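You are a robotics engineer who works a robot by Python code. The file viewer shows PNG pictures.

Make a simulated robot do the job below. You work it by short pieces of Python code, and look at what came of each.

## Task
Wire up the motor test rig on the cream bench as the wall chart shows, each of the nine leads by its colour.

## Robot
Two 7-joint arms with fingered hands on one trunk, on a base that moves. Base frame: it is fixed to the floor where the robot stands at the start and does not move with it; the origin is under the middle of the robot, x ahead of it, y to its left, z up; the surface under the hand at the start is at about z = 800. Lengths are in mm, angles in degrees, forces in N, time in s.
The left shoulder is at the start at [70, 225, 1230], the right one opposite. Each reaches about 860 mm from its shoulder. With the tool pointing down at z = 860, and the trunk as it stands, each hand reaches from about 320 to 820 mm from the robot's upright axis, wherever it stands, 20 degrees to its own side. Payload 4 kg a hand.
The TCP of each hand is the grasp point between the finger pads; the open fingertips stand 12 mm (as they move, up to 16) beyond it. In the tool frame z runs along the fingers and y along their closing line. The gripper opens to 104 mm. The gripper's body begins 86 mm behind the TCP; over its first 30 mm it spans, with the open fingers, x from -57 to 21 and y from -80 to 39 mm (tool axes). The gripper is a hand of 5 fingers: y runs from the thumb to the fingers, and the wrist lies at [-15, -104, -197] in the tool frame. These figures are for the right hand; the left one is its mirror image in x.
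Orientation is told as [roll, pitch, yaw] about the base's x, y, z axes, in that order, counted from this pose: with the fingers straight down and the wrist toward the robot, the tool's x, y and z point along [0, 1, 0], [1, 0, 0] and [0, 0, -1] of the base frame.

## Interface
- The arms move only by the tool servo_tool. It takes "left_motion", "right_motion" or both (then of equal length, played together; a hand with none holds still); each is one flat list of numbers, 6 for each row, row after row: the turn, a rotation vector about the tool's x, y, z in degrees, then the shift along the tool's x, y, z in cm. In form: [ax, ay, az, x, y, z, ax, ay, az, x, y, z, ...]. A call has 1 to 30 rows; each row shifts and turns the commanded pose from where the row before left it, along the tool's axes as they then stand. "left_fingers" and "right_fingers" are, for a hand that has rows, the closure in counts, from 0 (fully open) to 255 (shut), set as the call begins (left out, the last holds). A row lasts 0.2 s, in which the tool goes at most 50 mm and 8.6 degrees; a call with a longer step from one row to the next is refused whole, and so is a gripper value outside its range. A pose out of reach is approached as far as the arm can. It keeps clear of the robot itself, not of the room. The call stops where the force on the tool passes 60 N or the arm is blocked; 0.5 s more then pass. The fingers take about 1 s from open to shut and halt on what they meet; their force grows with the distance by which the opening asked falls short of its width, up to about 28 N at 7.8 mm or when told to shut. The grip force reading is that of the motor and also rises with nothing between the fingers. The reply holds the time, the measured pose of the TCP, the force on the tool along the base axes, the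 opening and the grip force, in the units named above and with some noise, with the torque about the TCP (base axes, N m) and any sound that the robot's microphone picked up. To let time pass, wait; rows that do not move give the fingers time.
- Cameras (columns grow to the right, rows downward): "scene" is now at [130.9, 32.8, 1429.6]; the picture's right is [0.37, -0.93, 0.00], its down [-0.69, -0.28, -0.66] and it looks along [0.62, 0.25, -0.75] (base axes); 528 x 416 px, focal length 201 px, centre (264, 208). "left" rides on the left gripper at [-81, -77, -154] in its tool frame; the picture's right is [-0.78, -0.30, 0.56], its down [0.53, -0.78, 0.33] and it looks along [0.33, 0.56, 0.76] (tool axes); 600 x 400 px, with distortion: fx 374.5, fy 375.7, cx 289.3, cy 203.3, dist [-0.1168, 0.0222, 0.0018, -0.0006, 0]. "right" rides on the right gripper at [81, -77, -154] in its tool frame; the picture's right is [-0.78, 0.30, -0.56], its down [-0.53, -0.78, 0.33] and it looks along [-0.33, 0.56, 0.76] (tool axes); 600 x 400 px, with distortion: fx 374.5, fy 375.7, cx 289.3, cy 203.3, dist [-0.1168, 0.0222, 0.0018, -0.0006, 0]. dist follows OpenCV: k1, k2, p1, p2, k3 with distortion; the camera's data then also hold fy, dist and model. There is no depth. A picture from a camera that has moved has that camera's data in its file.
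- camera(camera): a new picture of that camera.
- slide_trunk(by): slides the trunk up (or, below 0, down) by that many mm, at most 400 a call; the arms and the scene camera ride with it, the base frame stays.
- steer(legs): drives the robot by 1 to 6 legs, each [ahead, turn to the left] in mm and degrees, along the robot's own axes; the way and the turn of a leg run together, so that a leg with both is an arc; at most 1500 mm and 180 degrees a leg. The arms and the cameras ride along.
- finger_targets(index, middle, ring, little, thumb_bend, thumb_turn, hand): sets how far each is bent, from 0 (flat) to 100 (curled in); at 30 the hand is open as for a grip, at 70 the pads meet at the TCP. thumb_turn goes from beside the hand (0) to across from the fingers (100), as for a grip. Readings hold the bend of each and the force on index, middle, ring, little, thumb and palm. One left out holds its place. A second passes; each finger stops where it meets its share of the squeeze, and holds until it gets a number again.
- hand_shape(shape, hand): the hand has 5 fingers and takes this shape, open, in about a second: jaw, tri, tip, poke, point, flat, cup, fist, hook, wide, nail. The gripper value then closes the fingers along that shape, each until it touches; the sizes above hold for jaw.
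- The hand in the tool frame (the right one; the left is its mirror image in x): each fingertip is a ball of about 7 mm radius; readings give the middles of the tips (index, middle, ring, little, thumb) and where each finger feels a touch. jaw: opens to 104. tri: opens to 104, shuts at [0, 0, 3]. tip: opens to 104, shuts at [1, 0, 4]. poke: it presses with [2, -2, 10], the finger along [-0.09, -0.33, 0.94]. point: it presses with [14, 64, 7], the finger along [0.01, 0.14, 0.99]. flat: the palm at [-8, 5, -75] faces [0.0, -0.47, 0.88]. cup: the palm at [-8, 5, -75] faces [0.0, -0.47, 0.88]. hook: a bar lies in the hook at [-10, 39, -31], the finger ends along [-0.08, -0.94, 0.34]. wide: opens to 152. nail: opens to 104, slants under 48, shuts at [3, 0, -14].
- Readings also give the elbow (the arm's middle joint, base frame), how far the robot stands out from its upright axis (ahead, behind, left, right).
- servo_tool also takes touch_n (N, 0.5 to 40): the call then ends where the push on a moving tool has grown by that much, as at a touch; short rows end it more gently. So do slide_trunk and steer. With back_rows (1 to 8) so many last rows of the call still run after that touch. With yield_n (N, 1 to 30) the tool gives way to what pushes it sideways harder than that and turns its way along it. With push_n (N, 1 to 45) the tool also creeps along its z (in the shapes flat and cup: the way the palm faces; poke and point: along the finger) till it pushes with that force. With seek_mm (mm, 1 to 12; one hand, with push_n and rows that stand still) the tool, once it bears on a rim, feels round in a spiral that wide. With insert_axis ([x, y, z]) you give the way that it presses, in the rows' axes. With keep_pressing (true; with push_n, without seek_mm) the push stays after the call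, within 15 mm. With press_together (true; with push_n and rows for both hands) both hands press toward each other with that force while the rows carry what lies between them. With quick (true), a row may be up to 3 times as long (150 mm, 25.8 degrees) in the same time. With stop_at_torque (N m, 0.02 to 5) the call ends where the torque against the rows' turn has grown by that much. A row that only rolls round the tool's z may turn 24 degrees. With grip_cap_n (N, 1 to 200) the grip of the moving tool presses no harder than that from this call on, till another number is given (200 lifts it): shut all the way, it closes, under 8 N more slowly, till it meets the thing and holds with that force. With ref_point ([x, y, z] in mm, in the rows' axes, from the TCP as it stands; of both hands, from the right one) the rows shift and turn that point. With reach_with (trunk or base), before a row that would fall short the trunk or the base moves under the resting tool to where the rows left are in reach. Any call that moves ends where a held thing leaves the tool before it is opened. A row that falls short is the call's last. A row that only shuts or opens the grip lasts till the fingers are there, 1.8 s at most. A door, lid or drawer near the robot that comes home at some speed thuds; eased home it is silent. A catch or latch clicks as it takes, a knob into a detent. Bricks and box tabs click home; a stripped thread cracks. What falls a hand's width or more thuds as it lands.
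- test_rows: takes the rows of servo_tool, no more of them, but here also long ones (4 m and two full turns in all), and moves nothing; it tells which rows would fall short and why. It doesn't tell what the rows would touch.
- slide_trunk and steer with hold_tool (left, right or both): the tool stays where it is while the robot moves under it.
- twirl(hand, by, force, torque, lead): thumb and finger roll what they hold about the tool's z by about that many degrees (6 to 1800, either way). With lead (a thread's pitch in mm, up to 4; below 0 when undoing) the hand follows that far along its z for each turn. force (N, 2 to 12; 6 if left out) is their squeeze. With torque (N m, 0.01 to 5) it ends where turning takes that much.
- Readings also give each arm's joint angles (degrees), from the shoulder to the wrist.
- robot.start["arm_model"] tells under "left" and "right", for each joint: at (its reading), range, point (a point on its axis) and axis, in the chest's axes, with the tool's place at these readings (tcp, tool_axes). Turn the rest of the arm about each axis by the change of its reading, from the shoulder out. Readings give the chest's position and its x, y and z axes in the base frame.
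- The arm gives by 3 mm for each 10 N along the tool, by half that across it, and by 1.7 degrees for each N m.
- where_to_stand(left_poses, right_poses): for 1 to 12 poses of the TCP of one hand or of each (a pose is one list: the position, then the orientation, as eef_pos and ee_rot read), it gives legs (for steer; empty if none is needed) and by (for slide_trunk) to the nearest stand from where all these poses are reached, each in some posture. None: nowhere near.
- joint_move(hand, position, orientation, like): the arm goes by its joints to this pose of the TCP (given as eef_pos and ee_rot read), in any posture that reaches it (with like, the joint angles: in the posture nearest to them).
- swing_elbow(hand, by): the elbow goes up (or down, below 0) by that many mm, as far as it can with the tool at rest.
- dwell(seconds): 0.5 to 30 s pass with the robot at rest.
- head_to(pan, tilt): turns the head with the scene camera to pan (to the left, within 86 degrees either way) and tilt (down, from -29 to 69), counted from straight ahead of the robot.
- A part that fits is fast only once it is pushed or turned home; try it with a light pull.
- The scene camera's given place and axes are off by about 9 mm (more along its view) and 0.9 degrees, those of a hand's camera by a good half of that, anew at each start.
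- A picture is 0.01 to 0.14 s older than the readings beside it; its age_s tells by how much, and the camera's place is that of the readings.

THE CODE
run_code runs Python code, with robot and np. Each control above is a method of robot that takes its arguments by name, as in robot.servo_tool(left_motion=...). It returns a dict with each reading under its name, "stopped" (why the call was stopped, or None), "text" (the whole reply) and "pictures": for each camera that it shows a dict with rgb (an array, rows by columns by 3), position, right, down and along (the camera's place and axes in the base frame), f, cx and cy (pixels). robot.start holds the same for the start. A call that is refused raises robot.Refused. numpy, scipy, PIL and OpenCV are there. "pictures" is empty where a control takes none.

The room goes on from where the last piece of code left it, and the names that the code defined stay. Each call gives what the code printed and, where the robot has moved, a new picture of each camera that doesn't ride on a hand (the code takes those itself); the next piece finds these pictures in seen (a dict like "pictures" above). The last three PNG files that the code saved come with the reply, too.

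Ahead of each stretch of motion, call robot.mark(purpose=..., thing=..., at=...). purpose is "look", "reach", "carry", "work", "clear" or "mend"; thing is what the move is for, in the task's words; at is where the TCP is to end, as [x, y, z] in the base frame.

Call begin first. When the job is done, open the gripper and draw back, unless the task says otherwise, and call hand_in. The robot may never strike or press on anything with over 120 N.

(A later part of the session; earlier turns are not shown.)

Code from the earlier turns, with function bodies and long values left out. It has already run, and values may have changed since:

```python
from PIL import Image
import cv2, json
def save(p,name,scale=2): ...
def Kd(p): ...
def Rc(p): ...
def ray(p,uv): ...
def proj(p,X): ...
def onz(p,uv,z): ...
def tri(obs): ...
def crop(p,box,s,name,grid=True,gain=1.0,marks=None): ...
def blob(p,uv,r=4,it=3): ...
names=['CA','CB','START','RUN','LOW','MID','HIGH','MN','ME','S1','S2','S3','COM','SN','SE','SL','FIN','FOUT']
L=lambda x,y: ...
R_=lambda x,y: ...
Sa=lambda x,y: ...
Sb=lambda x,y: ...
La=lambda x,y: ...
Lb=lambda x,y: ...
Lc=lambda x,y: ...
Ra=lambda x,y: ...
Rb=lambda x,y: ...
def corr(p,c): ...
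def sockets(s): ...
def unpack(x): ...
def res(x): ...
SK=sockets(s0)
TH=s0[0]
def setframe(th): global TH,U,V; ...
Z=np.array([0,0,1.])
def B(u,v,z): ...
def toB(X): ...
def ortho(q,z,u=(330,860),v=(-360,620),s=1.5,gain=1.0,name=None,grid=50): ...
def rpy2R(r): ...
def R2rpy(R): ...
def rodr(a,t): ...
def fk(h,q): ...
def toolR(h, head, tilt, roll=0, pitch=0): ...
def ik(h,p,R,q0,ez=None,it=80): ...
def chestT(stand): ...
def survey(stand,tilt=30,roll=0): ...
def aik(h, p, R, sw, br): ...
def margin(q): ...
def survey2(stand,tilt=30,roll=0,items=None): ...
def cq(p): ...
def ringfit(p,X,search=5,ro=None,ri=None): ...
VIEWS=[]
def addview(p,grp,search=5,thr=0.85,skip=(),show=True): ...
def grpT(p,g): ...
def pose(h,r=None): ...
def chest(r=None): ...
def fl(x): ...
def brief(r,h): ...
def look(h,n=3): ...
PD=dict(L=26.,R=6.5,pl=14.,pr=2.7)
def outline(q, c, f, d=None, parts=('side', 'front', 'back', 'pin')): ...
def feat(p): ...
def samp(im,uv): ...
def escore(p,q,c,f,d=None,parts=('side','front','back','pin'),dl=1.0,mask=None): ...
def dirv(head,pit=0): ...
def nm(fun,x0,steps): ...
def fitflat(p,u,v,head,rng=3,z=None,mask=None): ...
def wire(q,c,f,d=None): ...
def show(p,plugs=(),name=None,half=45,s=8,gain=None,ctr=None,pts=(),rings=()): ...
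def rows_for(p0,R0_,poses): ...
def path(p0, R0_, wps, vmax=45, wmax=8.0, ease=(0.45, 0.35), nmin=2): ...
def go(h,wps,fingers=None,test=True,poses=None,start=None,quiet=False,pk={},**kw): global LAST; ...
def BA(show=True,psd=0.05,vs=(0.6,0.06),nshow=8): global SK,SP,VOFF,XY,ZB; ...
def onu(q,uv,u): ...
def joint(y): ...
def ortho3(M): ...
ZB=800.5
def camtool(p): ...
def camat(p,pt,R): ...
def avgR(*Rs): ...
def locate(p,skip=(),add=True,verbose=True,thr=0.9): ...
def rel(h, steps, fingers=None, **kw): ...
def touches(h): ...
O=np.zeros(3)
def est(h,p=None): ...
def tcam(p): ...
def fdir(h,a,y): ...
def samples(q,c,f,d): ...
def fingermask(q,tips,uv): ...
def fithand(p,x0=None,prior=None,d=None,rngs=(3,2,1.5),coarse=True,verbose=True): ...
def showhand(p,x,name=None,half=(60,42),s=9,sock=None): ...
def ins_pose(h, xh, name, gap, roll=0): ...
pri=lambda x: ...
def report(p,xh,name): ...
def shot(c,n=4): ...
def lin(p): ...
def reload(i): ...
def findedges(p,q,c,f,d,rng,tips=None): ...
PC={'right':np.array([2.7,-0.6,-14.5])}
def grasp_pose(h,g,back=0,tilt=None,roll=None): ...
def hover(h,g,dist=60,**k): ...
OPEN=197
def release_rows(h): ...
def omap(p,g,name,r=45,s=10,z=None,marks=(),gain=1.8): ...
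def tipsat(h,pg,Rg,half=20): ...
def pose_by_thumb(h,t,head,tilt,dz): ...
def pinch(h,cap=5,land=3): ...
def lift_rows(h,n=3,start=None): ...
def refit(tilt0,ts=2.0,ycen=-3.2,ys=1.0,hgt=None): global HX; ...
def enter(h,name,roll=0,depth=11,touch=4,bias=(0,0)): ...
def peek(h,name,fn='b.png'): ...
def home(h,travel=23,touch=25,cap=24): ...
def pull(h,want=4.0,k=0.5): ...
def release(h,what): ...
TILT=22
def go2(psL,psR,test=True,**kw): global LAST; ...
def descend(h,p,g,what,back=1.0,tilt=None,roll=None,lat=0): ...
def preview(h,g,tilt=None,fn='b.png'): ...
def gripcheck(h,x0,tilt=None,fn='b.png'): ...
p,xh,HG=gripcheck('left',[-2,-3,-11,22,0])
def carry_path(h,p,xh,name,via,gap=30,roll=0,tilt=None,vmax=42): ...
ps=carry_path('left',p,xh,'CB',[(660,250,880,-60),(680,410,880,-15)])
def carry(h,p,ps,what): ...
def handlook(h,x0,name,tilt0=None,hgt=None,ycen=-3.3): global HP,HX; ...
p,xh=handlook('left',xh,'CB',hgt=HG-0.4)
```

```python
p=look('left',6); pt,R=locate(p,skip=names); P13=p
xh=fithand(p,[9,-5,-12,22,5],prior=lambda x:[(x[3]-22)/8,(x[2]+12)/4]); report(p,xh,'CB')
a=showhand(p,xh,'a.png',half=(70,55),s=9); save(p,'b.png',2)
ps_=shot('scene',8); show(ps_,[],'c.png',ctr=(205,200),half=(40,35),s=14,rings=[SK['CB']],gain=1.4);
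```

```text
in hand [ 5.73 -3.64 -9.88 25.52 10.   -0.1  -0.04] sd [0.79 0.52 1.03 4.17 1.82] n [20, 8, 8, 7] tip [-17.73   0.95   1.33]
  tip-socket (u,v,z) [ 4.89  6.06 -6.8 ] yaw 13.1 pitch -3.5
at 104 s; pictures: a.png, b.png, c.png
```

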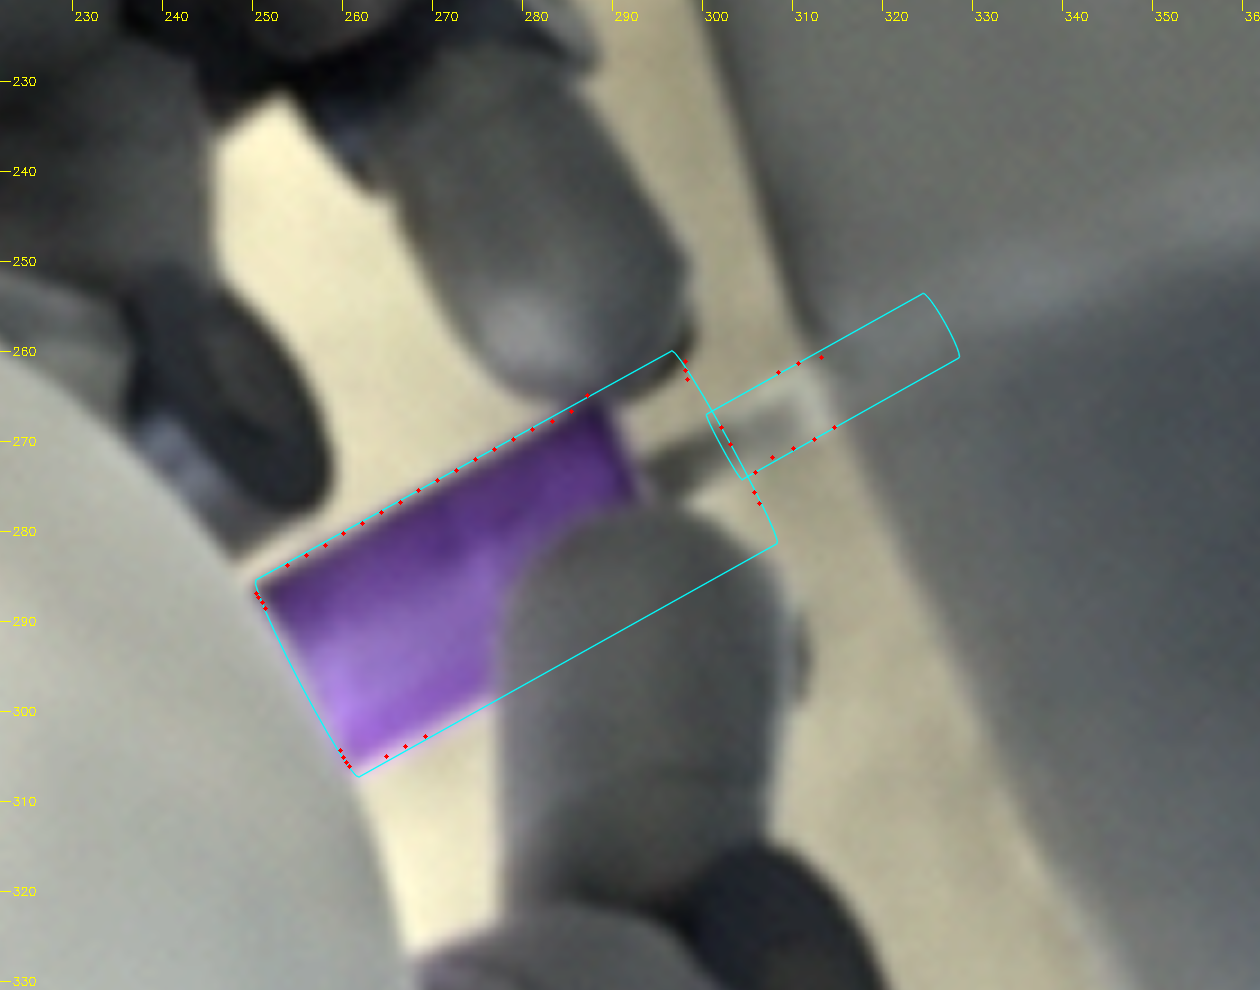

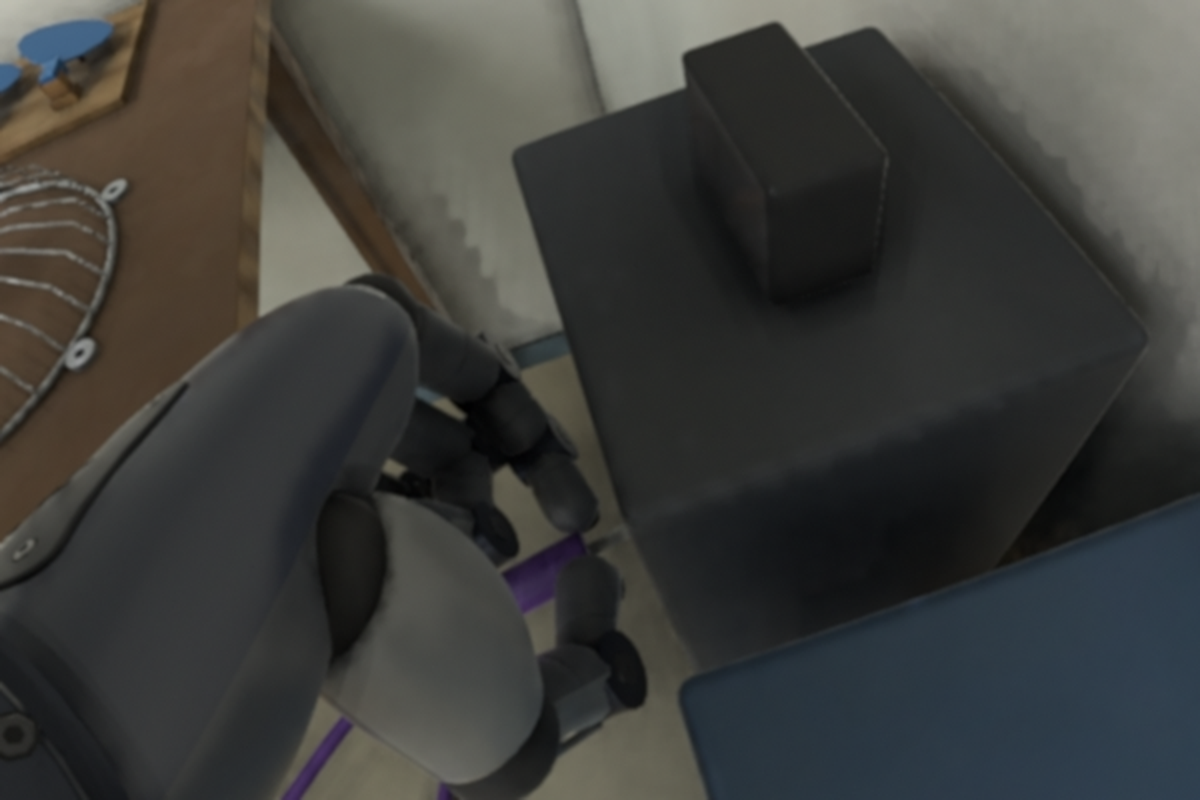

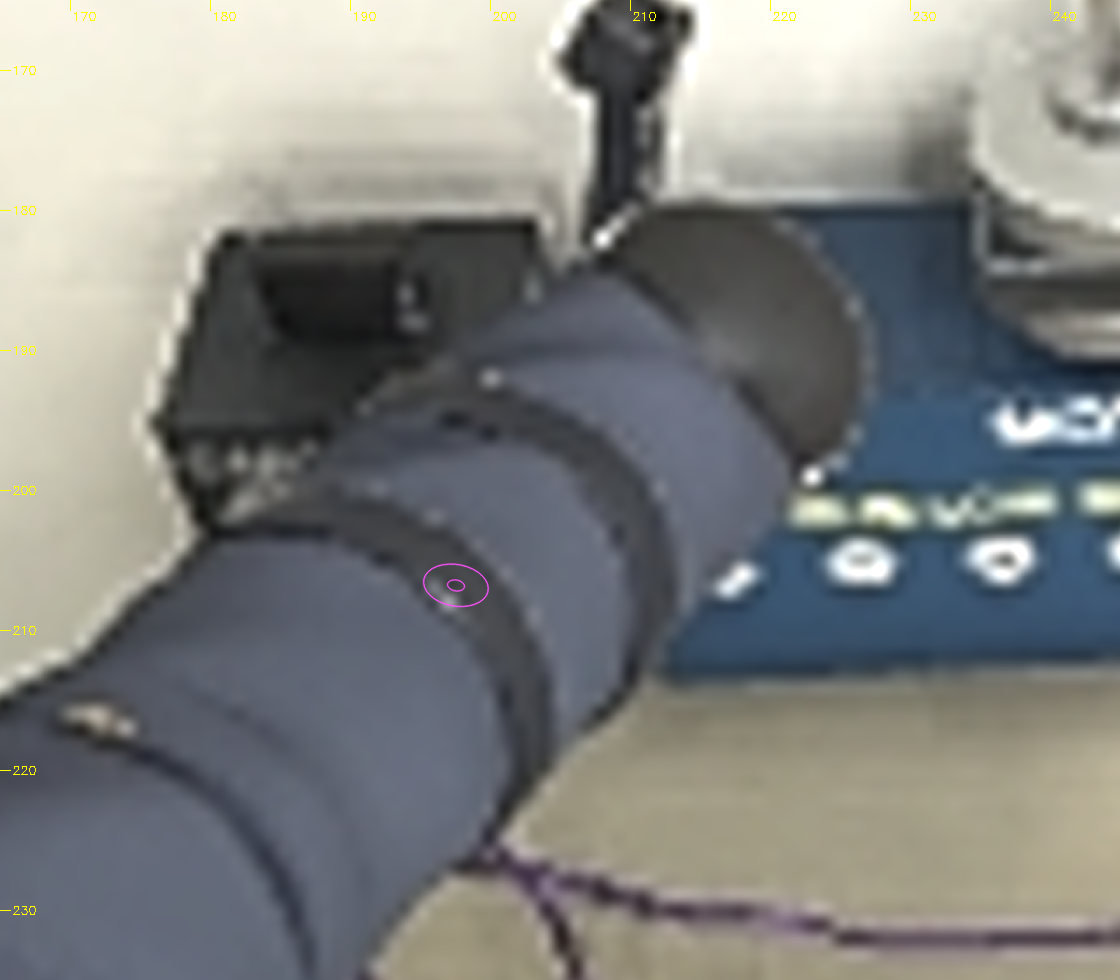

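```python
robot.mark(purpose='mend',thing='purple lead, first plug',at=fl(pt-U*55-Z*20))
r=rel('left',[(-U*5,O),(-U*12-Z*2,O),(-U*16-Z*6,O),(-U*14-Z*7,O),(-U*6-Z*4,O)]); touches('left')
p=look('left',4); pt,R=locate(p); save(p,'a.png',2)
ps_=shot('scene',4); ortho(cq(ps_),ZB+3,u=(480,800),v=(100,580),s=2.5,name='c.png');
omap(p,(700,470),'b.png',r=80,s=5,z=ZB+2,marks=tipsat('left',pt,R),gain=1.3);
```

```text
t 104.9 stop None | tcp [708.91 475.01 818.8 ] rpy [-22.1, 0.3, 106.7] | F [-0.04 -0.61  0.1 ] gap 5.5 grip 2.9 ff [3.0, 0.1, 0.1, 0.0, 3.5, 0.0] 
   q [60.8, -3.0, -82.9, 49.9, 21.3, -89.5, 142.0] elb [ 371.2   536.12 1070.3 ] chest 1229.6 tips [-3.7, 9.3, -12.8] [-3.2, -13.6, -14.6]
    {"left joints allow a turn about the tool's z of": [210.0, -30.0], 'left_touch': [[-2.7, 2.8, -9.7], None, None, None, [-0.4, -7.5, -9.2]]}
   rows 5 miss [-0.93 -1.33  1.  ] [0. 0. 0.]
   touch 0 [-2.7, 2.8, -9.7] z 828.8
   touch 4 [-0.4, -7.5, -9.2] z 827.5
  rings ['CA', 'CB'] shift [-0.41  0.72  0.09] rot [-0.   -0.01  0.  ] res 0.17
at 105 s; pictures: scene, a.png, c.png, b.png
```

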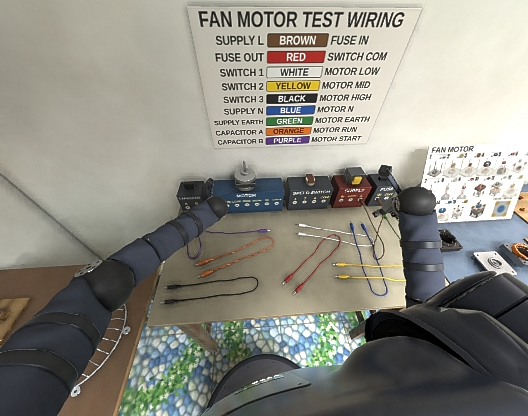

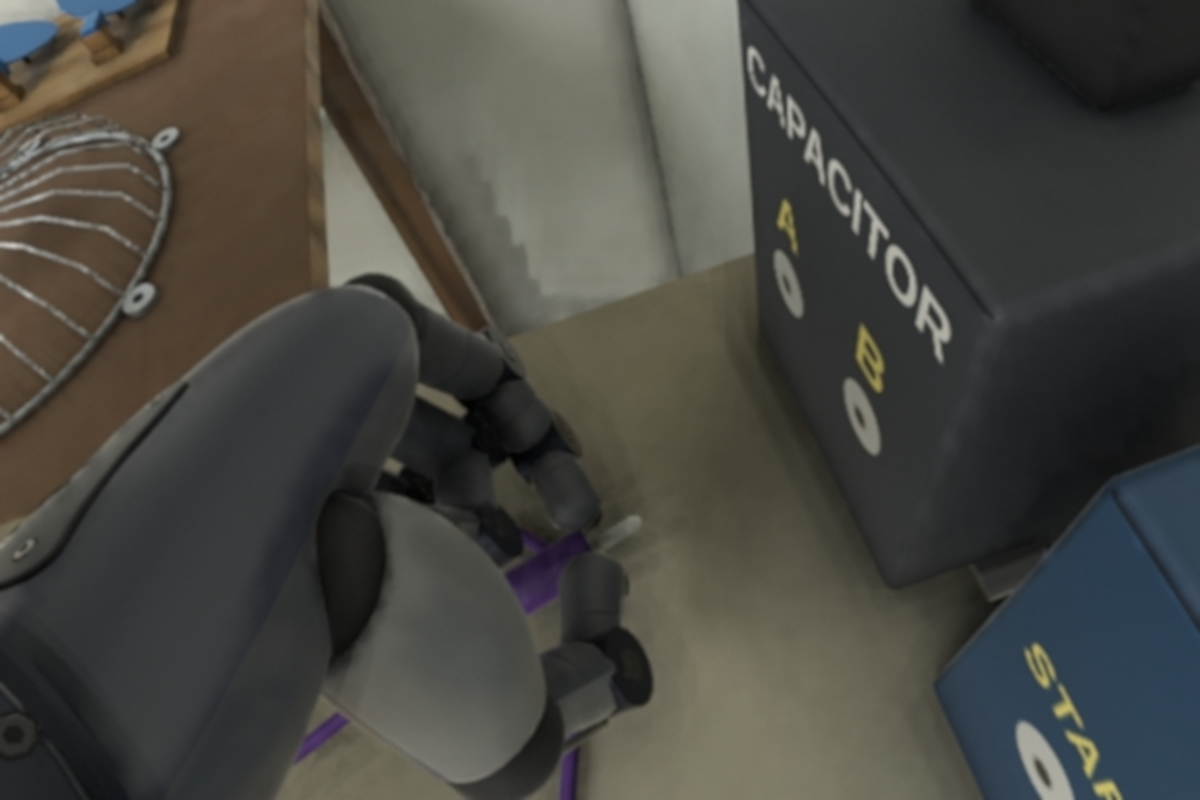

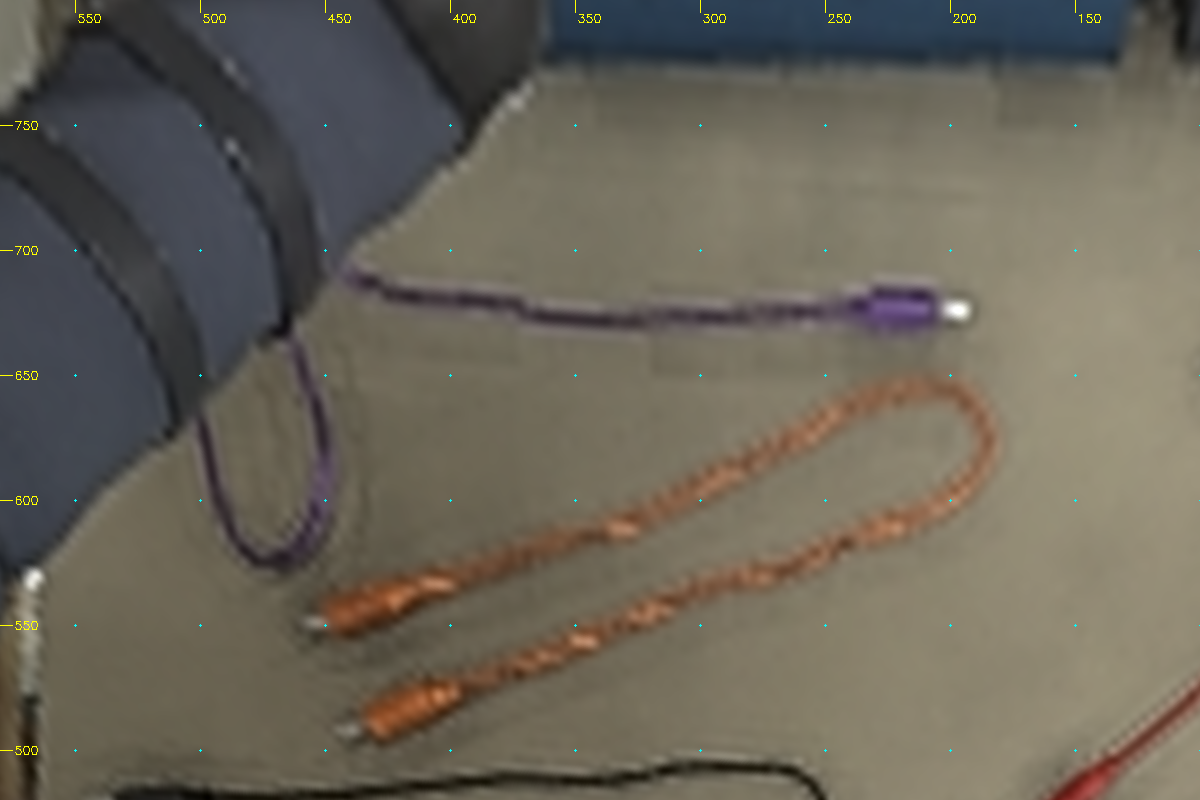

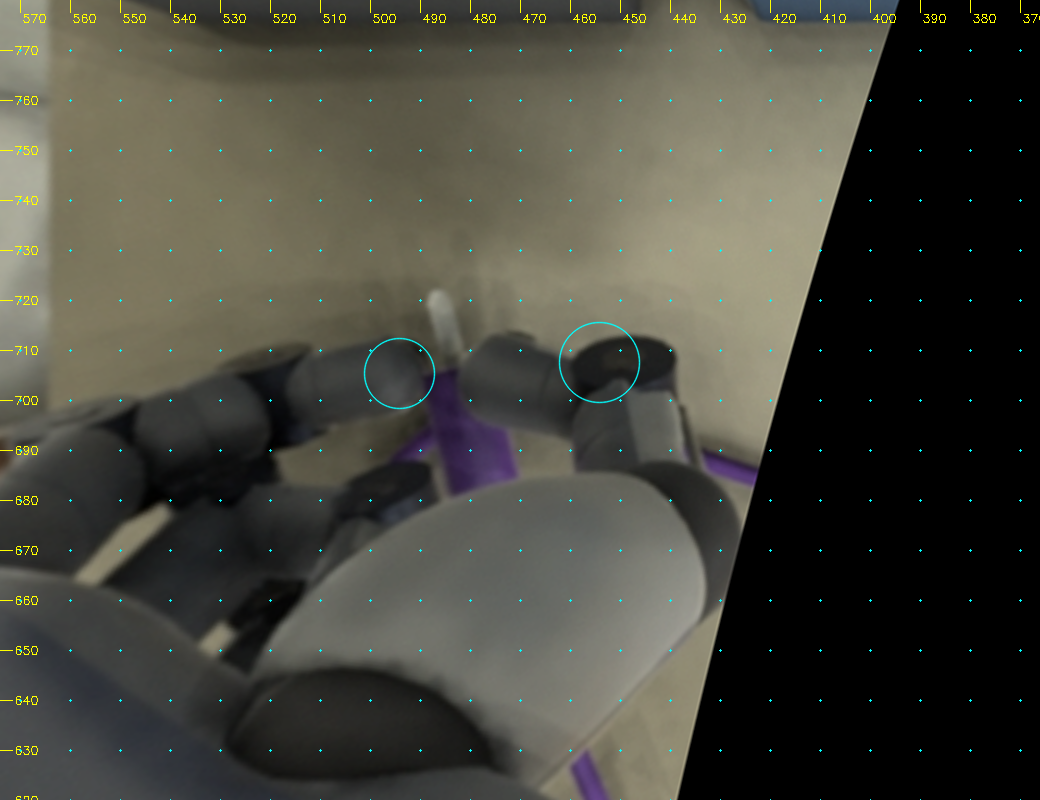

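```python
def reach(h,pw,Rw,stand):
    c,Rb_=chestT(stand); out=[]
    for sw in range(0,121,10):
        o=aik(h,Rb_.T@(pw-c),Rb_.T@Rw,sw,-1)
        if o is not None: out.append((round(margin(o[0])),sw,round(o[0][3])))
    return max(out) if out else None
c,Rb_=chest(); print(toB(c),np.degrees(np.arctan2(Rb_[1,0],Rb_[0,0]))-TH)
XN=np.array([-3,-3,-11,22,0.])
for st in [(90,244,17.3,1229),(90,244,17.3,1130),(90,244,5,1229),(90,244,0,1229)]:
    print(st,[(n,ro,reach('left',*ins_pose('left',XN,n,-22,ro),st)) for n in('CB','START') for ro in(0,15,25)])
XN=np.array([3,-3,-11,22,0.])
for st in [(90,244,30,1229),(90,244,38,1229),(90,244,45,1229),(125,275,38,1229),(125,275,38,1170)]:
    print(st,[(n,ro,reach('right',*ins_pose('right',XN,n,-22,ro),st)) for n,ro in(('CA',0),('CA',15),('RUN',10),('LOW',10),('FOUT',5))],[(n,reach('right',*grasp_pose('right',g_),st)) for n,g_ in(('blk',(435,516,92)),('yel',(474,-25,85)),('red',(447,125,137)),('grn',(722,-332,2)))])
```

```text
[  91.14  244.71 1229.6 ] 17.458492565701633
(90, 244, 17.3, 1229) [('CB', 0, None), ('CB', 15, (15, 100, 30)), ('CB', 25, (20, 100, 34)), ('START', 0, None), ('START', 15, (1, 90, 13)), ('START', 25, (10, 90, 27))]
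(90, 244, 17.3, 1130) [('CB', 0, (15, 90, 40)), ('CB', 15, (22, 90, 46)), ('CB', 25, (26, 90, 47)), ('START', 0, (2, 90, 26)), ('START', 15, (12, 90, 38)), ('START', 25, (17, 90, 43))]
(90, 244, 5, 1229) [('CB', 0, (28, 80, 51)), ('CB', 15, (33, 70, 57)), ('CB', 25, (36, 60, 59)), ('START', 0, (22, 90, 42)), ('START', 15, (29, 70, 52)), ('START', 25, (33, 60, 56))]
(90, 244, 0, 1229) [('CB', 0, (25, 80, 60)), ('CB', 15, (31, 70, 65)), ('CB', 25, (33, 70, 66)), ('START', 0, (23, 80, 52)), ('START', 15, (26, 70, 60)), ('START', 25, (31, 60, 64))]
(90, 244, 30, 1229) [('CA', 0, None), ('CA', 15, None), ('RUN', 10, (13, 0, 58)), ('LOW', 10, (12, 0, 67)), ('FOUT', 5, (48, 70, 66))] [('blk', (28, 20, 102)), ('yel', (18, 60, 125)), ('red', (17, 70, 127)), ('grn', (54, 20, 69))]
(90, 244, 38, 1229) [('CA', 0, None), ('CA', 15, (16, 30, 18)), ('RUN', 10, (10, 0, 69)), ('LOW', 10, (9, 0, 76)), ('FOUT', 5, (47, 40, 67))] [('blk', (28, 10, 107)), ('yel', (12, 70, 123)), ('red', (17, 60, 127)), ('grn', (55, 20, 69))]
(90, 244, 45, 1229) [('CA', 0, None), ('CA', 15, (17, 0, 42)), ('RUN', 10, (8, 0, 77)), ('LOW', 10, (8, 0, 84)), ('FOUT', 5, (49, 0, 65))] [('blk', (29, 10, 112)), ('yel', (9, 70, 120)), ('red', (17, 60, 126)), ('grn', (54, 10, 66))]
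(125, 275, 38, 1229) [('CA', 0, (13, 10, 23)), ('CA', 15, (13, 0, 51)), ('RUN', 10, (6, 0, 83)), ('LOW', 10, (6, 120, 89)), ('FOUT', 5, (48, 0, 68))] [('blk', (27, 10, 113)), ('yel', (10, 70, 120)), ('red', (17, 60, 127)), ('grn', (53, 20, 69))]
(125, 275, 38, 1170) [('CA', 0, (5, 80, 38)), ('CA', 15, (5, 0, 59)), ('RUN', 10, (4, 120, 89)), ('LOW', 10, (4, 120, 95)), ('FOUT', 5, (40, 40, 75))] [('blk', (22, 0, 121)), ('yel', (9, 70, 128)), ('red', (7, 70, 137)), ('grn', (48, 20, 77))]
at 105 s; pictures: none, as the robot has not moved
```

```python
pt,R=p['est']; f=R@np.array([-np.cos(np.radians(22)),0,np.sin(np.radians(22))]); print(toB(f))
tg=pt+U*(744-pt@U); tg[2]=795.5
robot.mark(purpose='mend',thing='purple lead, first plug',at=fl(tg))
r=go('left',None,poses=path(pt,R,[(tg+Z*9-U*4,R),(tg,R)],vmax=12,ease=(0.6,0.2)),start=(pt,R),touch_n=4); touches('left')
p=look('left',3); show(p,[],'a.png',ctr=(290,275),half=(75,60),s=6)
```

```text
[1.   0.05 0.  ]
t 107.2 stop None | tcp [745.4 474.4 796.5] rpy [-22.1, 0.3, 106.7] | F [-1.01 -1.2   2.9 ] gap 5.9 grip 3.4 ff [4.4, 0.1, 0.0, 0.0, 5.1, 0.0] 
   q [62.1, -17.3, -81.7, 18.3, 21.1, -73.3, 135.7] elb [ 387.27  452.17 1087.8 ] chest 1229.4 tips [-3.7, 9.3, -12.8] [-3.2, -13.6, -14.6]
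    {"left joints allow a turn about the tool's z of": [170.0, 0.0], 'left_touch': [[-1.7, 3.4, -10.0], None, None, None, [-1.0, -7.7, -10.8]]}
   rows 6 miss [ 1.4  -0.41  1.  ] [-0.01 -0.05 -0.05]
   touch 0 [-1.7, 3.4, -10.0] z 806.4
   touch 4 [-1.0, -7.7, -10.8] z 806.9
at 107 s; pictures: scene, a.png
```

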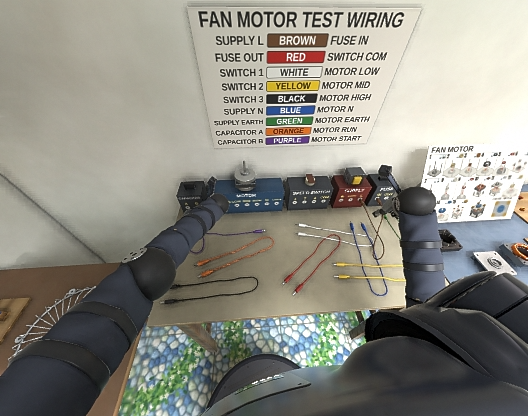

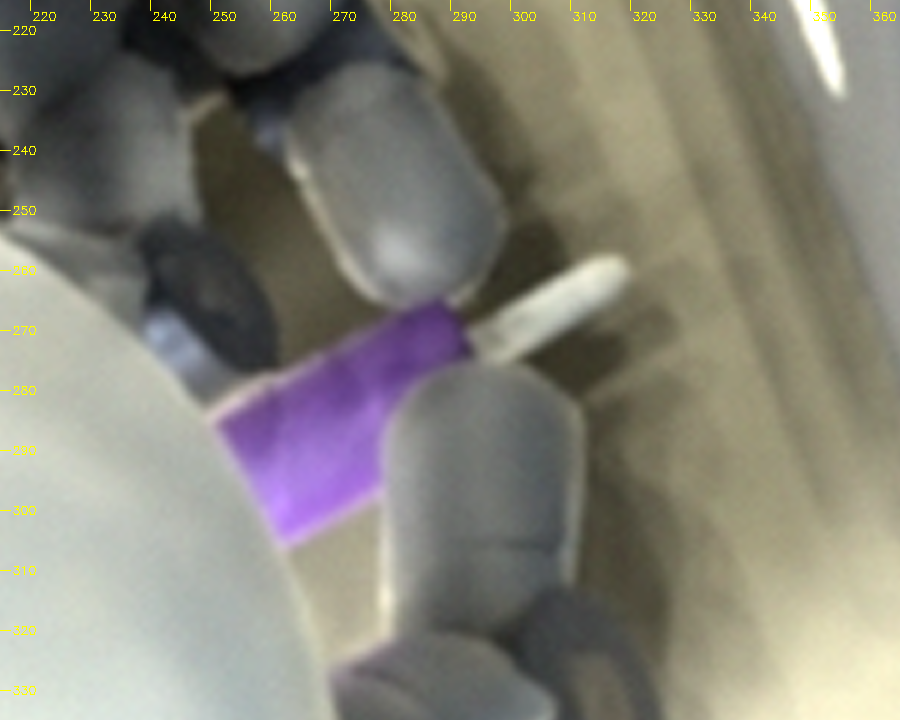

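```python
f=dirv(9)
r=rel('left',[(O,O),(O,O),(Z*1.5,O),(-f*4+Z*0.5,Z*3),(-f*5,Z*3),(-f*3,Z*2)],fingers=OPEN,grip_cap_n=5); touches('left')
p=look('left'); pt,R=locate(p); c=toB(pt+R@PC['left']); x,s_=fitflat(p,c[0],c[1],10,rng=5); print(x,s_,'pinch centre',c,'hand heading',np.degrees(np.arctan2(*toB(R@fdir('left',22,0))[1::-1])))
show(p,[(B(x[0],x[1],ZB+PD['R']),dirv(x[2]))],'b.png',half=(75,60),s=6);
```

```text
t 109.7 stop None | tcp [742.56 474.57 796.8 ] rpy [-22.0, 0.2, 109.3] | F [ 0.29  0.75 -0.3 ] gap 23.3 grip 0.1 ff [0.0, 0.0, 0.0, 0.0, 0.0, 0.1] 
   q [62.2, -19.1, -81.2, 15.4, 21.1, -74.0, 137.0] elb [ 388.17  441.45 1089.9 ] chest 1229.4 tips [-2.1, 18.5, -13.1] [-2.4, -20.4, -15.4]
    {'left hand out of reach, approached as far as the arm can': "row 5 (row 5: the arm would meet the robot's body; short by 5.0 mm and 3.0 degrees)", "left joints allow a turn about the tool's z of": [180.0, 0.0]}
   rows 6 miss [ 9.01  2.05 -1.7 ] [ 0.06  0.13 -5.4 ]
  rings ['CA', 'CB'] shift [-1.53  1.02 -1.52] rot [-0.04 -0.01 -0.01] res 1.06
[733.62 469.11  14.21] 0.9840726514750532 pinch centre [737.91 474.71 809.62] hand heading 5.709169162346776
at 110 s; pictures: scene, b.png
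```

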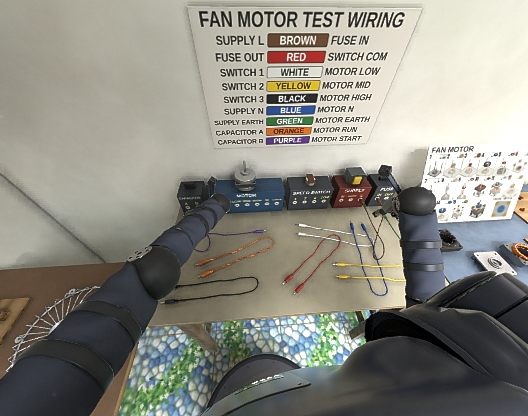

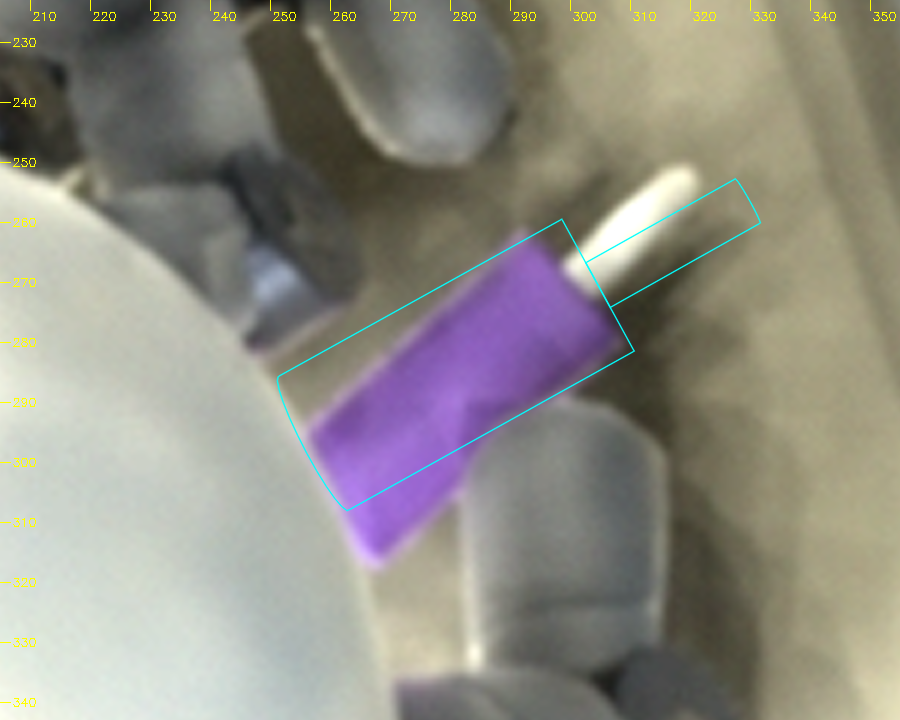

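```python
VIEWS.pop()
_ringfit=ringfit
def ringfit(p,X,search=5,ro=None,ri=None):
    d=X-cq(p)['position']
    if d@U/np.linalg.norm(d)<np.sin(np.radians(9)): return None
    return _ringfit(p,X,search,ro,ri)
robot.mark(purpose='mend',thing='purple lead, first plug',at=fl(pt+Z*24-U*14))
r=rel('left',[(Z*6,O),(Z*10-U*5,O),(Z*8-U*9,O)])
r=robot.steer(legs=[[0,-14]],hold_tool='left'); LAST=r; brief(r,'left'); brief(r,'right'); print(r['robot x, y, heading'])
p=look('left'); pt,R=locate(p); x,s_=fitflat(p,729,466,28,rng=5); x,s_=fitflat(p,*x,rng=2); print(x,s_)
show(p,[(B(x[0],x[1],ZB+PD['R']),dirv(x[2]))],'b.png',half=(75,60),s=6); omap(p,x,'a.png',r=55,s=7,z=ZB+3,marks=tipsat('left',*grasp_pose('left',x)),gain=1.3);
```

```text
t 110.7 stop None | tcp [728.41 475.22 821.2 ] rpy [-22.1, 0.1, 109.3] | F [0.5  1.22 0.1 ] gap 23.3 grip 0.1 ff [0.0, 0.1, 0.1, 0.0, 0.0, 0.0] 
   q [62.9, -8.4, -83.5, 38.6, 23.3, -86.0, 141.2] elb [ 384.37  502.16 1084.4 ] chest 1229.1 tips [-2.1, 18.5, -13.1] [-2.4, -20.4, -15.4]
    {"left joints allow a turn about the tool's z of": [200.0, -10.0]}
   rows 3 miss [-0.14  0.65  0.4 ] [ 0.13 -0.06  0.  ]
t 113.6 stop None | tcp [730.14 471.3  820.9 ] rpy [-22.1, -0.1, 109.0] | F [-1.04 -0.06 -0.8 ] gap 23.3 grip 0.0 ff [0.0, 0.0, 0.0, 0.0, 0.0, 0.0] 
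   q [59.2, 15.7, -78.8, 63.5, 23.9, -96.8, 148.9] elb [ 419.93  556.72 1066.6 ] chest 1230.4 tips [-2.1, 18.5, -13.1] [-2.4, -20.4, -15.4]
t 113.6 stop None | tcp [ 510.8  -289.74  934.7 ] rpy [22.4, -0.1, -65.7] | F [ 0.34  0.12 -0.1 ] gap 24.5 grip 0.0 ff [0.0, 0.1, 0.1, 0.0, 0.0, 0.0] 
   q [-6.8, 24.9, 37.6, 122.0, 6.4, -91.8, 63.0] elb [ 161.71 -127.5   934.5 ] chest 1230.4 tips [1.8, 20.0, -13.4] [3.1, -19.8, -15.7]
[28.1, 263.2, 16.5]
[733.88 466.75  28.62] 1.587978591686894
at 114 s; pictures: scene, b.png, a.png
```

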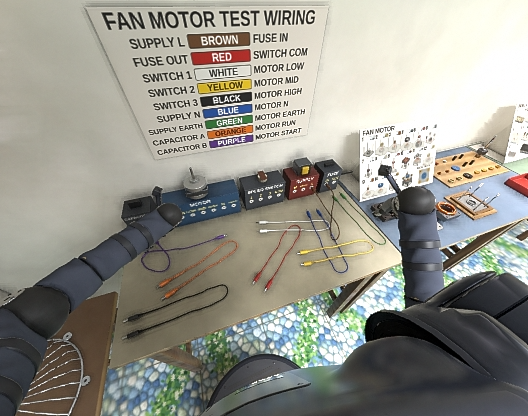

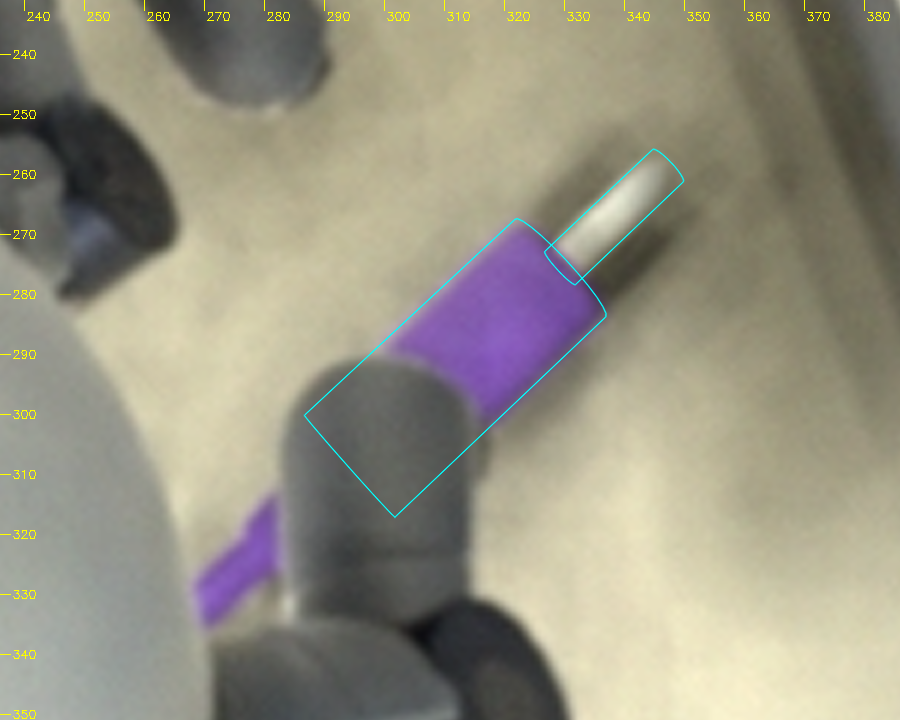

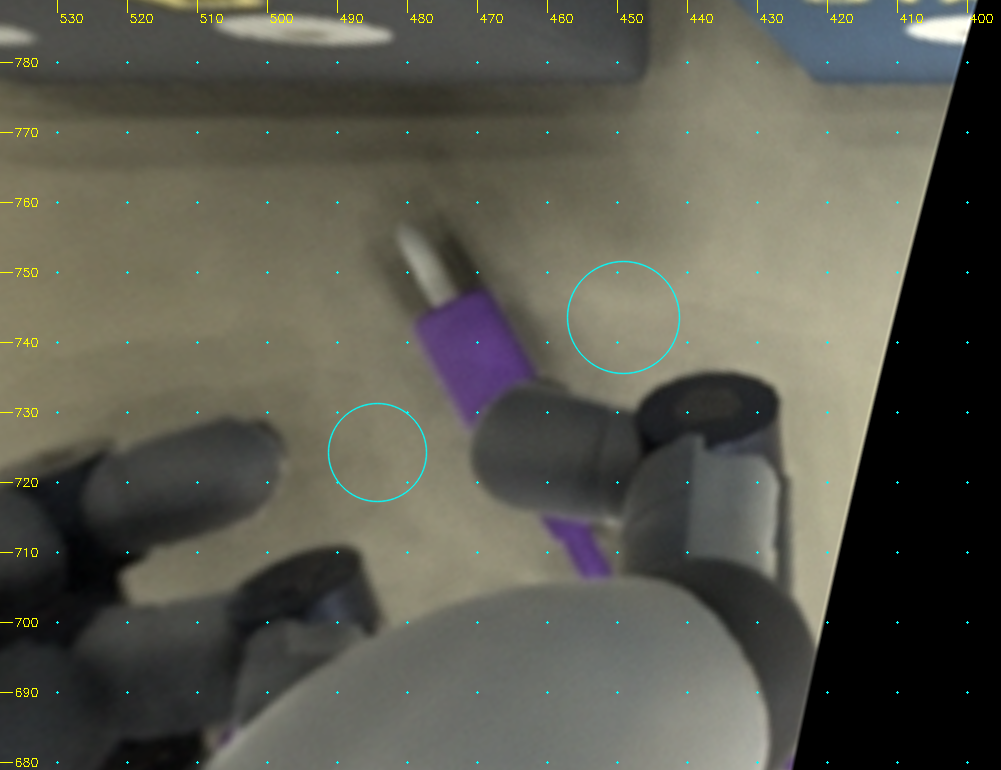

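```python
g=(x[0],x[1],20)
descend('left',p,g,'purple lead, first plug',back=1.5)
p,xh=preview('left',tuple(x))
```

```text
t 115.3 stop None | tcp [734.37 466.68 796.4 ] rpy [-22.0, 0.1, 123.4] | F [ 0.42 -0.41  0.3 ] gap 23.3 grip 0.0 ff [0.1, 0.0, 0.0, 0.0, 0.1, 0.1] 
   q [59.0, 4.5, -75.3, 42.4, 23.8, -96.5, 154.9] elb [ 434.17  493.68 1061.6 ] chest 1230.4 tips [-2.1, 18.5, -13.1] [-2.4, -20.4, -15.4]
    {"left joints allow a turn about the tool's z of": [250.0, -30.0]}
   rows 6 miss [-0.65 -1.12 -0.67] [-0.08 -0.06 -0.23]
  in hand [-1.99 -0.68 -9.5  22.25  9.34  0.   -0.29] sd [0.15 0.14 0.26 0.94 0.54] n [40, 15, 8, 16] tip [-26.1    3.61   0.37]
  plug from pinch centre: along 1.2, side(+index) -0.1, tips above touch 1.2
at 115 s; pictures: scene, b.png
```

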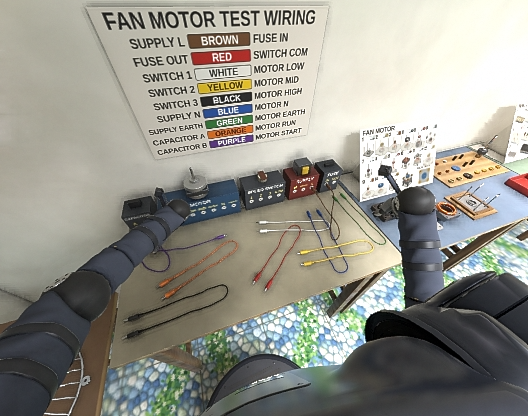

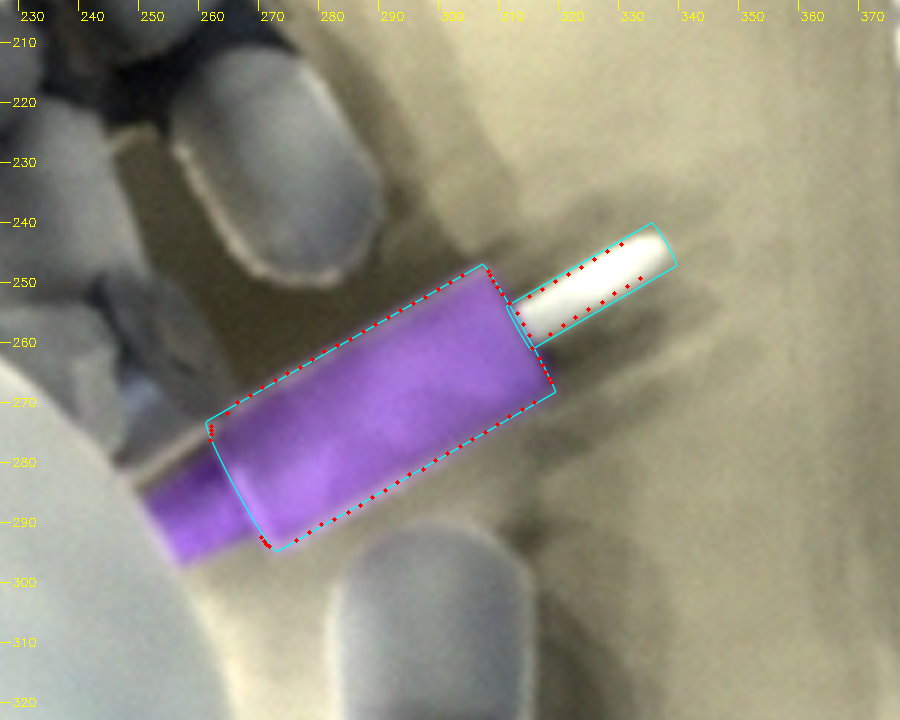

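```python
pinch('left'); p,xh,HG=gripcheck('left',[-2,-3,-11,22,4],fn='a.png')
r=rel('left',[(O,O)]*2,fingers=255,grip_cap_n=12); touches('left')
p,xh,HG=gripcheck('left',xh)
```

```text
t 116.1 stop None | tcp [734.45 467.89 793.3 ] rpy [-22.0, 0.1, 123.4] | F [-0.51  0.02  2.  ] gap 23.8 grip 0.1 ff [1.5, 0.0, 0.1, 0.0, 1.2, 0.0] 
   q [58.9, 4.1, -75.3, 41.5, 23.6, -95.9, 154.8] elb [ 434.    493.83 1062.7 ] chest 1230.5 tips [-1.9, 18.7, -13.5] [-2.4, -20.4, -15.4]
    {"left joints allow a turn about the tool's z of": [250.0, -30.0], 'left_mean force': [-0.01, -0.21, 0.03], 'left_touch': [[2.4, 16.6, -8.3], None, None, None, [2.4, -21.5, -6.1]], 'right_mean force': [0.05, 0.16, 0.27]}
   rows 3 miss [ 0.09  1.21 -3.1 ] [0. 0. 0.]
   touch 0 [2.4, 16.6, -8.3] z 800.1
   touch 4 [2.4, -21.5, -6.1] z 798.1
t 116.9 stop None | tcp [734.14 467.45 793.6 ] rpy [-22.0, 0.2, 123.4] | F [1.23 0.83 2.4 ] gap 12.5 grip 0.0 ff [1.8, 0.0, 0.1, 0.0, 1.9, 0.0] 
   q [58.9, 4.1, -75.3, 41.5, 23.6, -95.8, 154.8] elb [ 434.    493.83 1062.7 ] chest 1230.4 tips [-2.2, 10.9, -14.1] [-3.0, -14.3, -15.1]
    {"left joints allow a turn about the tool's z of": [250.0, -30.0], 'left_touch': [[0.5, 11.5, -9.1], None, None, None, [1.0, -14.7, -8.6]]}
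   rows 1 miss [-0.31 -0.44  0.3 ] [-0.08 -0.06 -0.  ]
   touch 0 [0.5, 11.5, -9.1] z 801.8
   touch 4 [1.0, -14.7, -8.6] z 801.3
  in hand [ -4.12  -3.09 -14.17  23.1   11.55  -0.08  -0.3 ] sd [0.39 0.35 0.68 2.21 1.09] n [26, 15, 8, 16] tip [-27.91   2.2   -4.02]
  axis over bench 8.0 height over TCP if on bench 12.7
t 117.8 stop None | tcp [735.03 468.16 794.  ] rpy [-22.0, 0.1, 123.4] | F [-0.48 -1.12  0.5 ] gap 9.1 grip 5.7 ff [5.0, 0.0, 0.0, 0.1, 4.0, 0.0] 
   q [58.8, 4.0, -75.3, 41.3, 23.6, -95.8, 154.8] elb [ 432.23  494.16 1063.6 ] chest 1230.4 tips [-3.0, 10.2, -14.2] [-2.7, -14.0, -15.5]
    {"left joints allow a turn about the tool's z of": [250.0, -30.0], 'left_mean force': [0.3, 0.01, 1.79], 'left_touch': [[-3.0, 5.6, -12.9], None, None, None, [-2.1, -6.9, -15.3]], 'right_mean force': [0.22, -0.01, -0.29]}
   rows 2 miss [0.89 0.71 0.4 ] [0.08 0.06 0.  ]
   touch 0 [-3.0, 5.6, -12.9] z 807.1
   touch 4 [-2.1, -6.9, -15.3] z 809.0
  in hand [ -3.74  -2.8  -13.85  24.84   7.06  -0.1   -0.26] sd [0.47 0.46 0.88 2.2  1.11] n [25, 15, 5, 16] tip [-27.51   0.44  -2.84]
  axis over bench 7.5 height over TCP if on bench 12.7
at 118 s; pictures: scene, a.png, b.png
```

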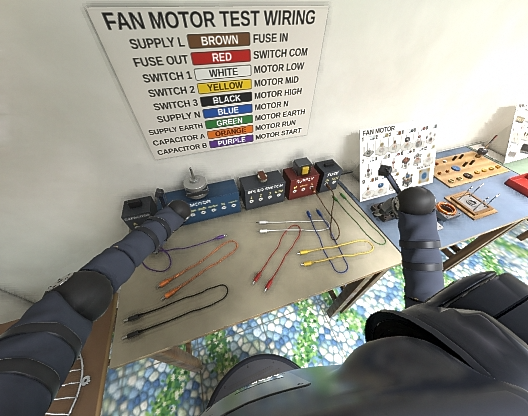

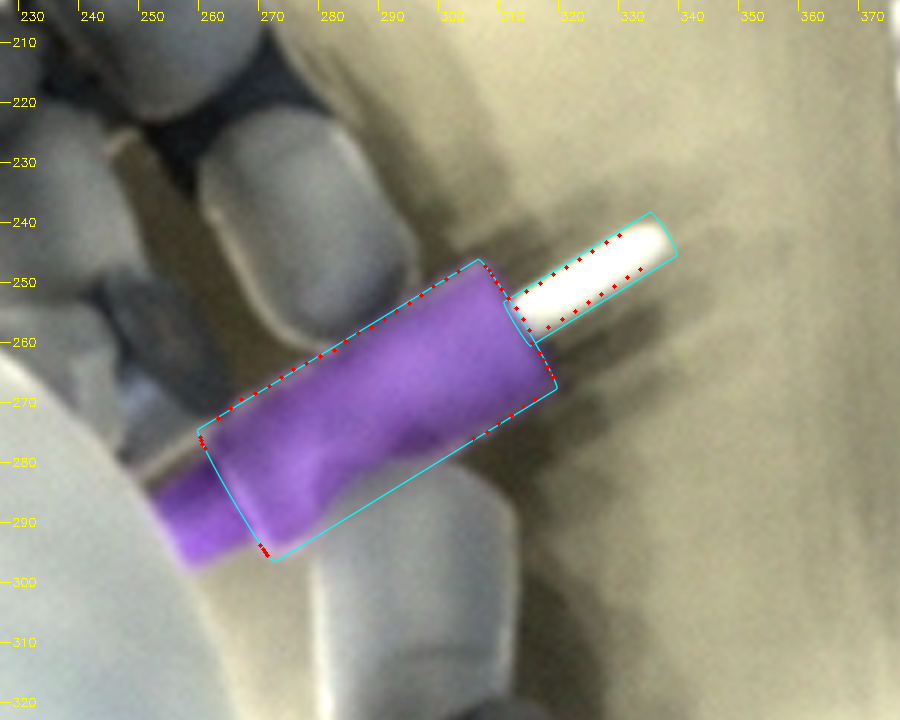

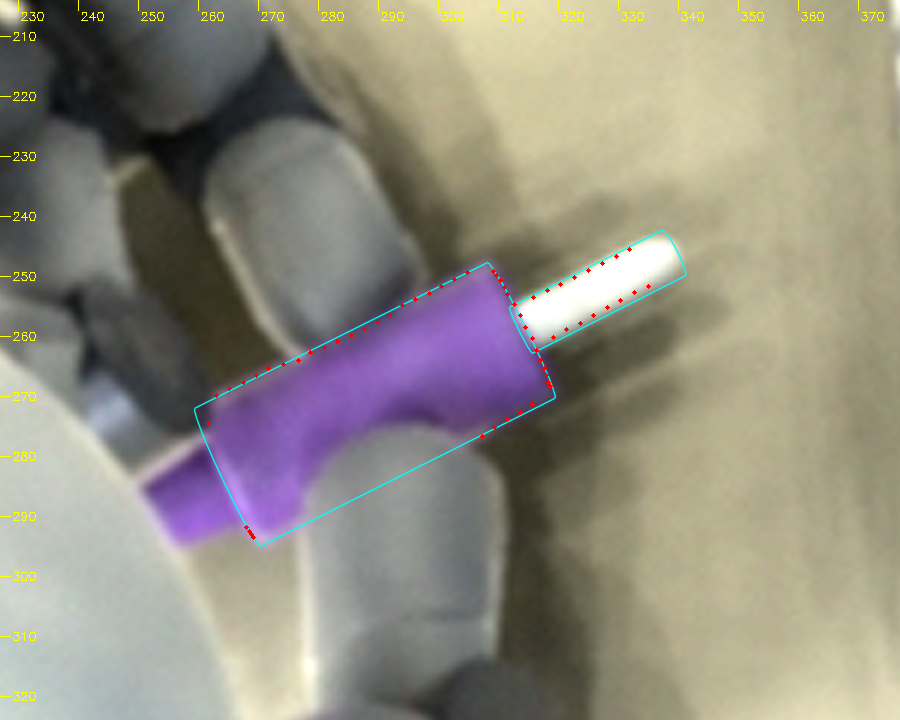

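```python
X=xh.copy(); X[3]=22; X[:3]=[-3,-2.2,-12.5]; X[4]=4
pI,RI_=ins_pose('left',X,'CB',30); st=p['est']
ps=[st,st,(st[0]+Z*2,st[1]),(st[0]+Z*8,st[1])]; ps+=path(*ps[-1],[(pI-Z*8-U*1,RI_),(pI,RI_)],vmax=12,wmax=6)
robot.mark(purpose='carry',thing='purple lead to CAPACITOR B',at=fl(pI))
r=go('left',None,poses=ps,start=st); touches('left')
p,xh=handlook('left',X,'CB',hgt=12.5,ycen=-2.5)
```

```text
t 120.4 stop None | tcp [720.7  474.83 835.1 ] rpy [-22.0, 0.0, 100.0] | F [-0.75 -0.13 -0.5 ] gap 6.3 grip 5.4 ff [4.5, 0.0, 0.0, 0.1, 4.6, 0.1] 
   q [58.7, 22.1, -79.0, 74.5, 22.7, -95.6, 143.9] elb [ 413.74  591.87 1069.4 ] chest 1230.3 tips [-4.1, 8.9, -12.5] [-3.6, -14.3, -14.6]
    {"left joints allow a turn about the tool's z of": [360.0, -80.0], 'left_touch': [[-3.5, 4.5, -13.2], None, None, None, [-2.1, -8.3, -14.4]]}
   rows 11 miss [-0.43  0.93 -1.37] [ 0.   -0.    0.37]
   touch 0 [-3.5, 4.5, -13.2] z 848.6
   touch 4 [-2.1, -8.3, -14.4] z 849.2
  rings ['CA', 'CB'] shift [-0.64  0.45  0.21] rot [ 0.   -0.    0.01] res 0.08
  in hand [ -2.88  -2.5  -10.43  22.68   4.17  -0.12  -0.12] sd [0.59 0.48 0.94 2.5  1.2 ] n [24, 15, 8, 16] tip [-27.17  -0.58  -0.28]
  in hand [ -3.48  -2.98 -11.41  21.15   3.44  -0.14  -0.12] sd [0.32 0.29 0.55 1.42 0.75] n [24, 15, 8, 16] tip [-28.05  -1.4   -1.9 ]
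  tip-socket (u,v,z) [-30.66   0.91  -1.36] yaw -0.1 pitch 0.8
at 120 s; pictures: scene, a.png
```

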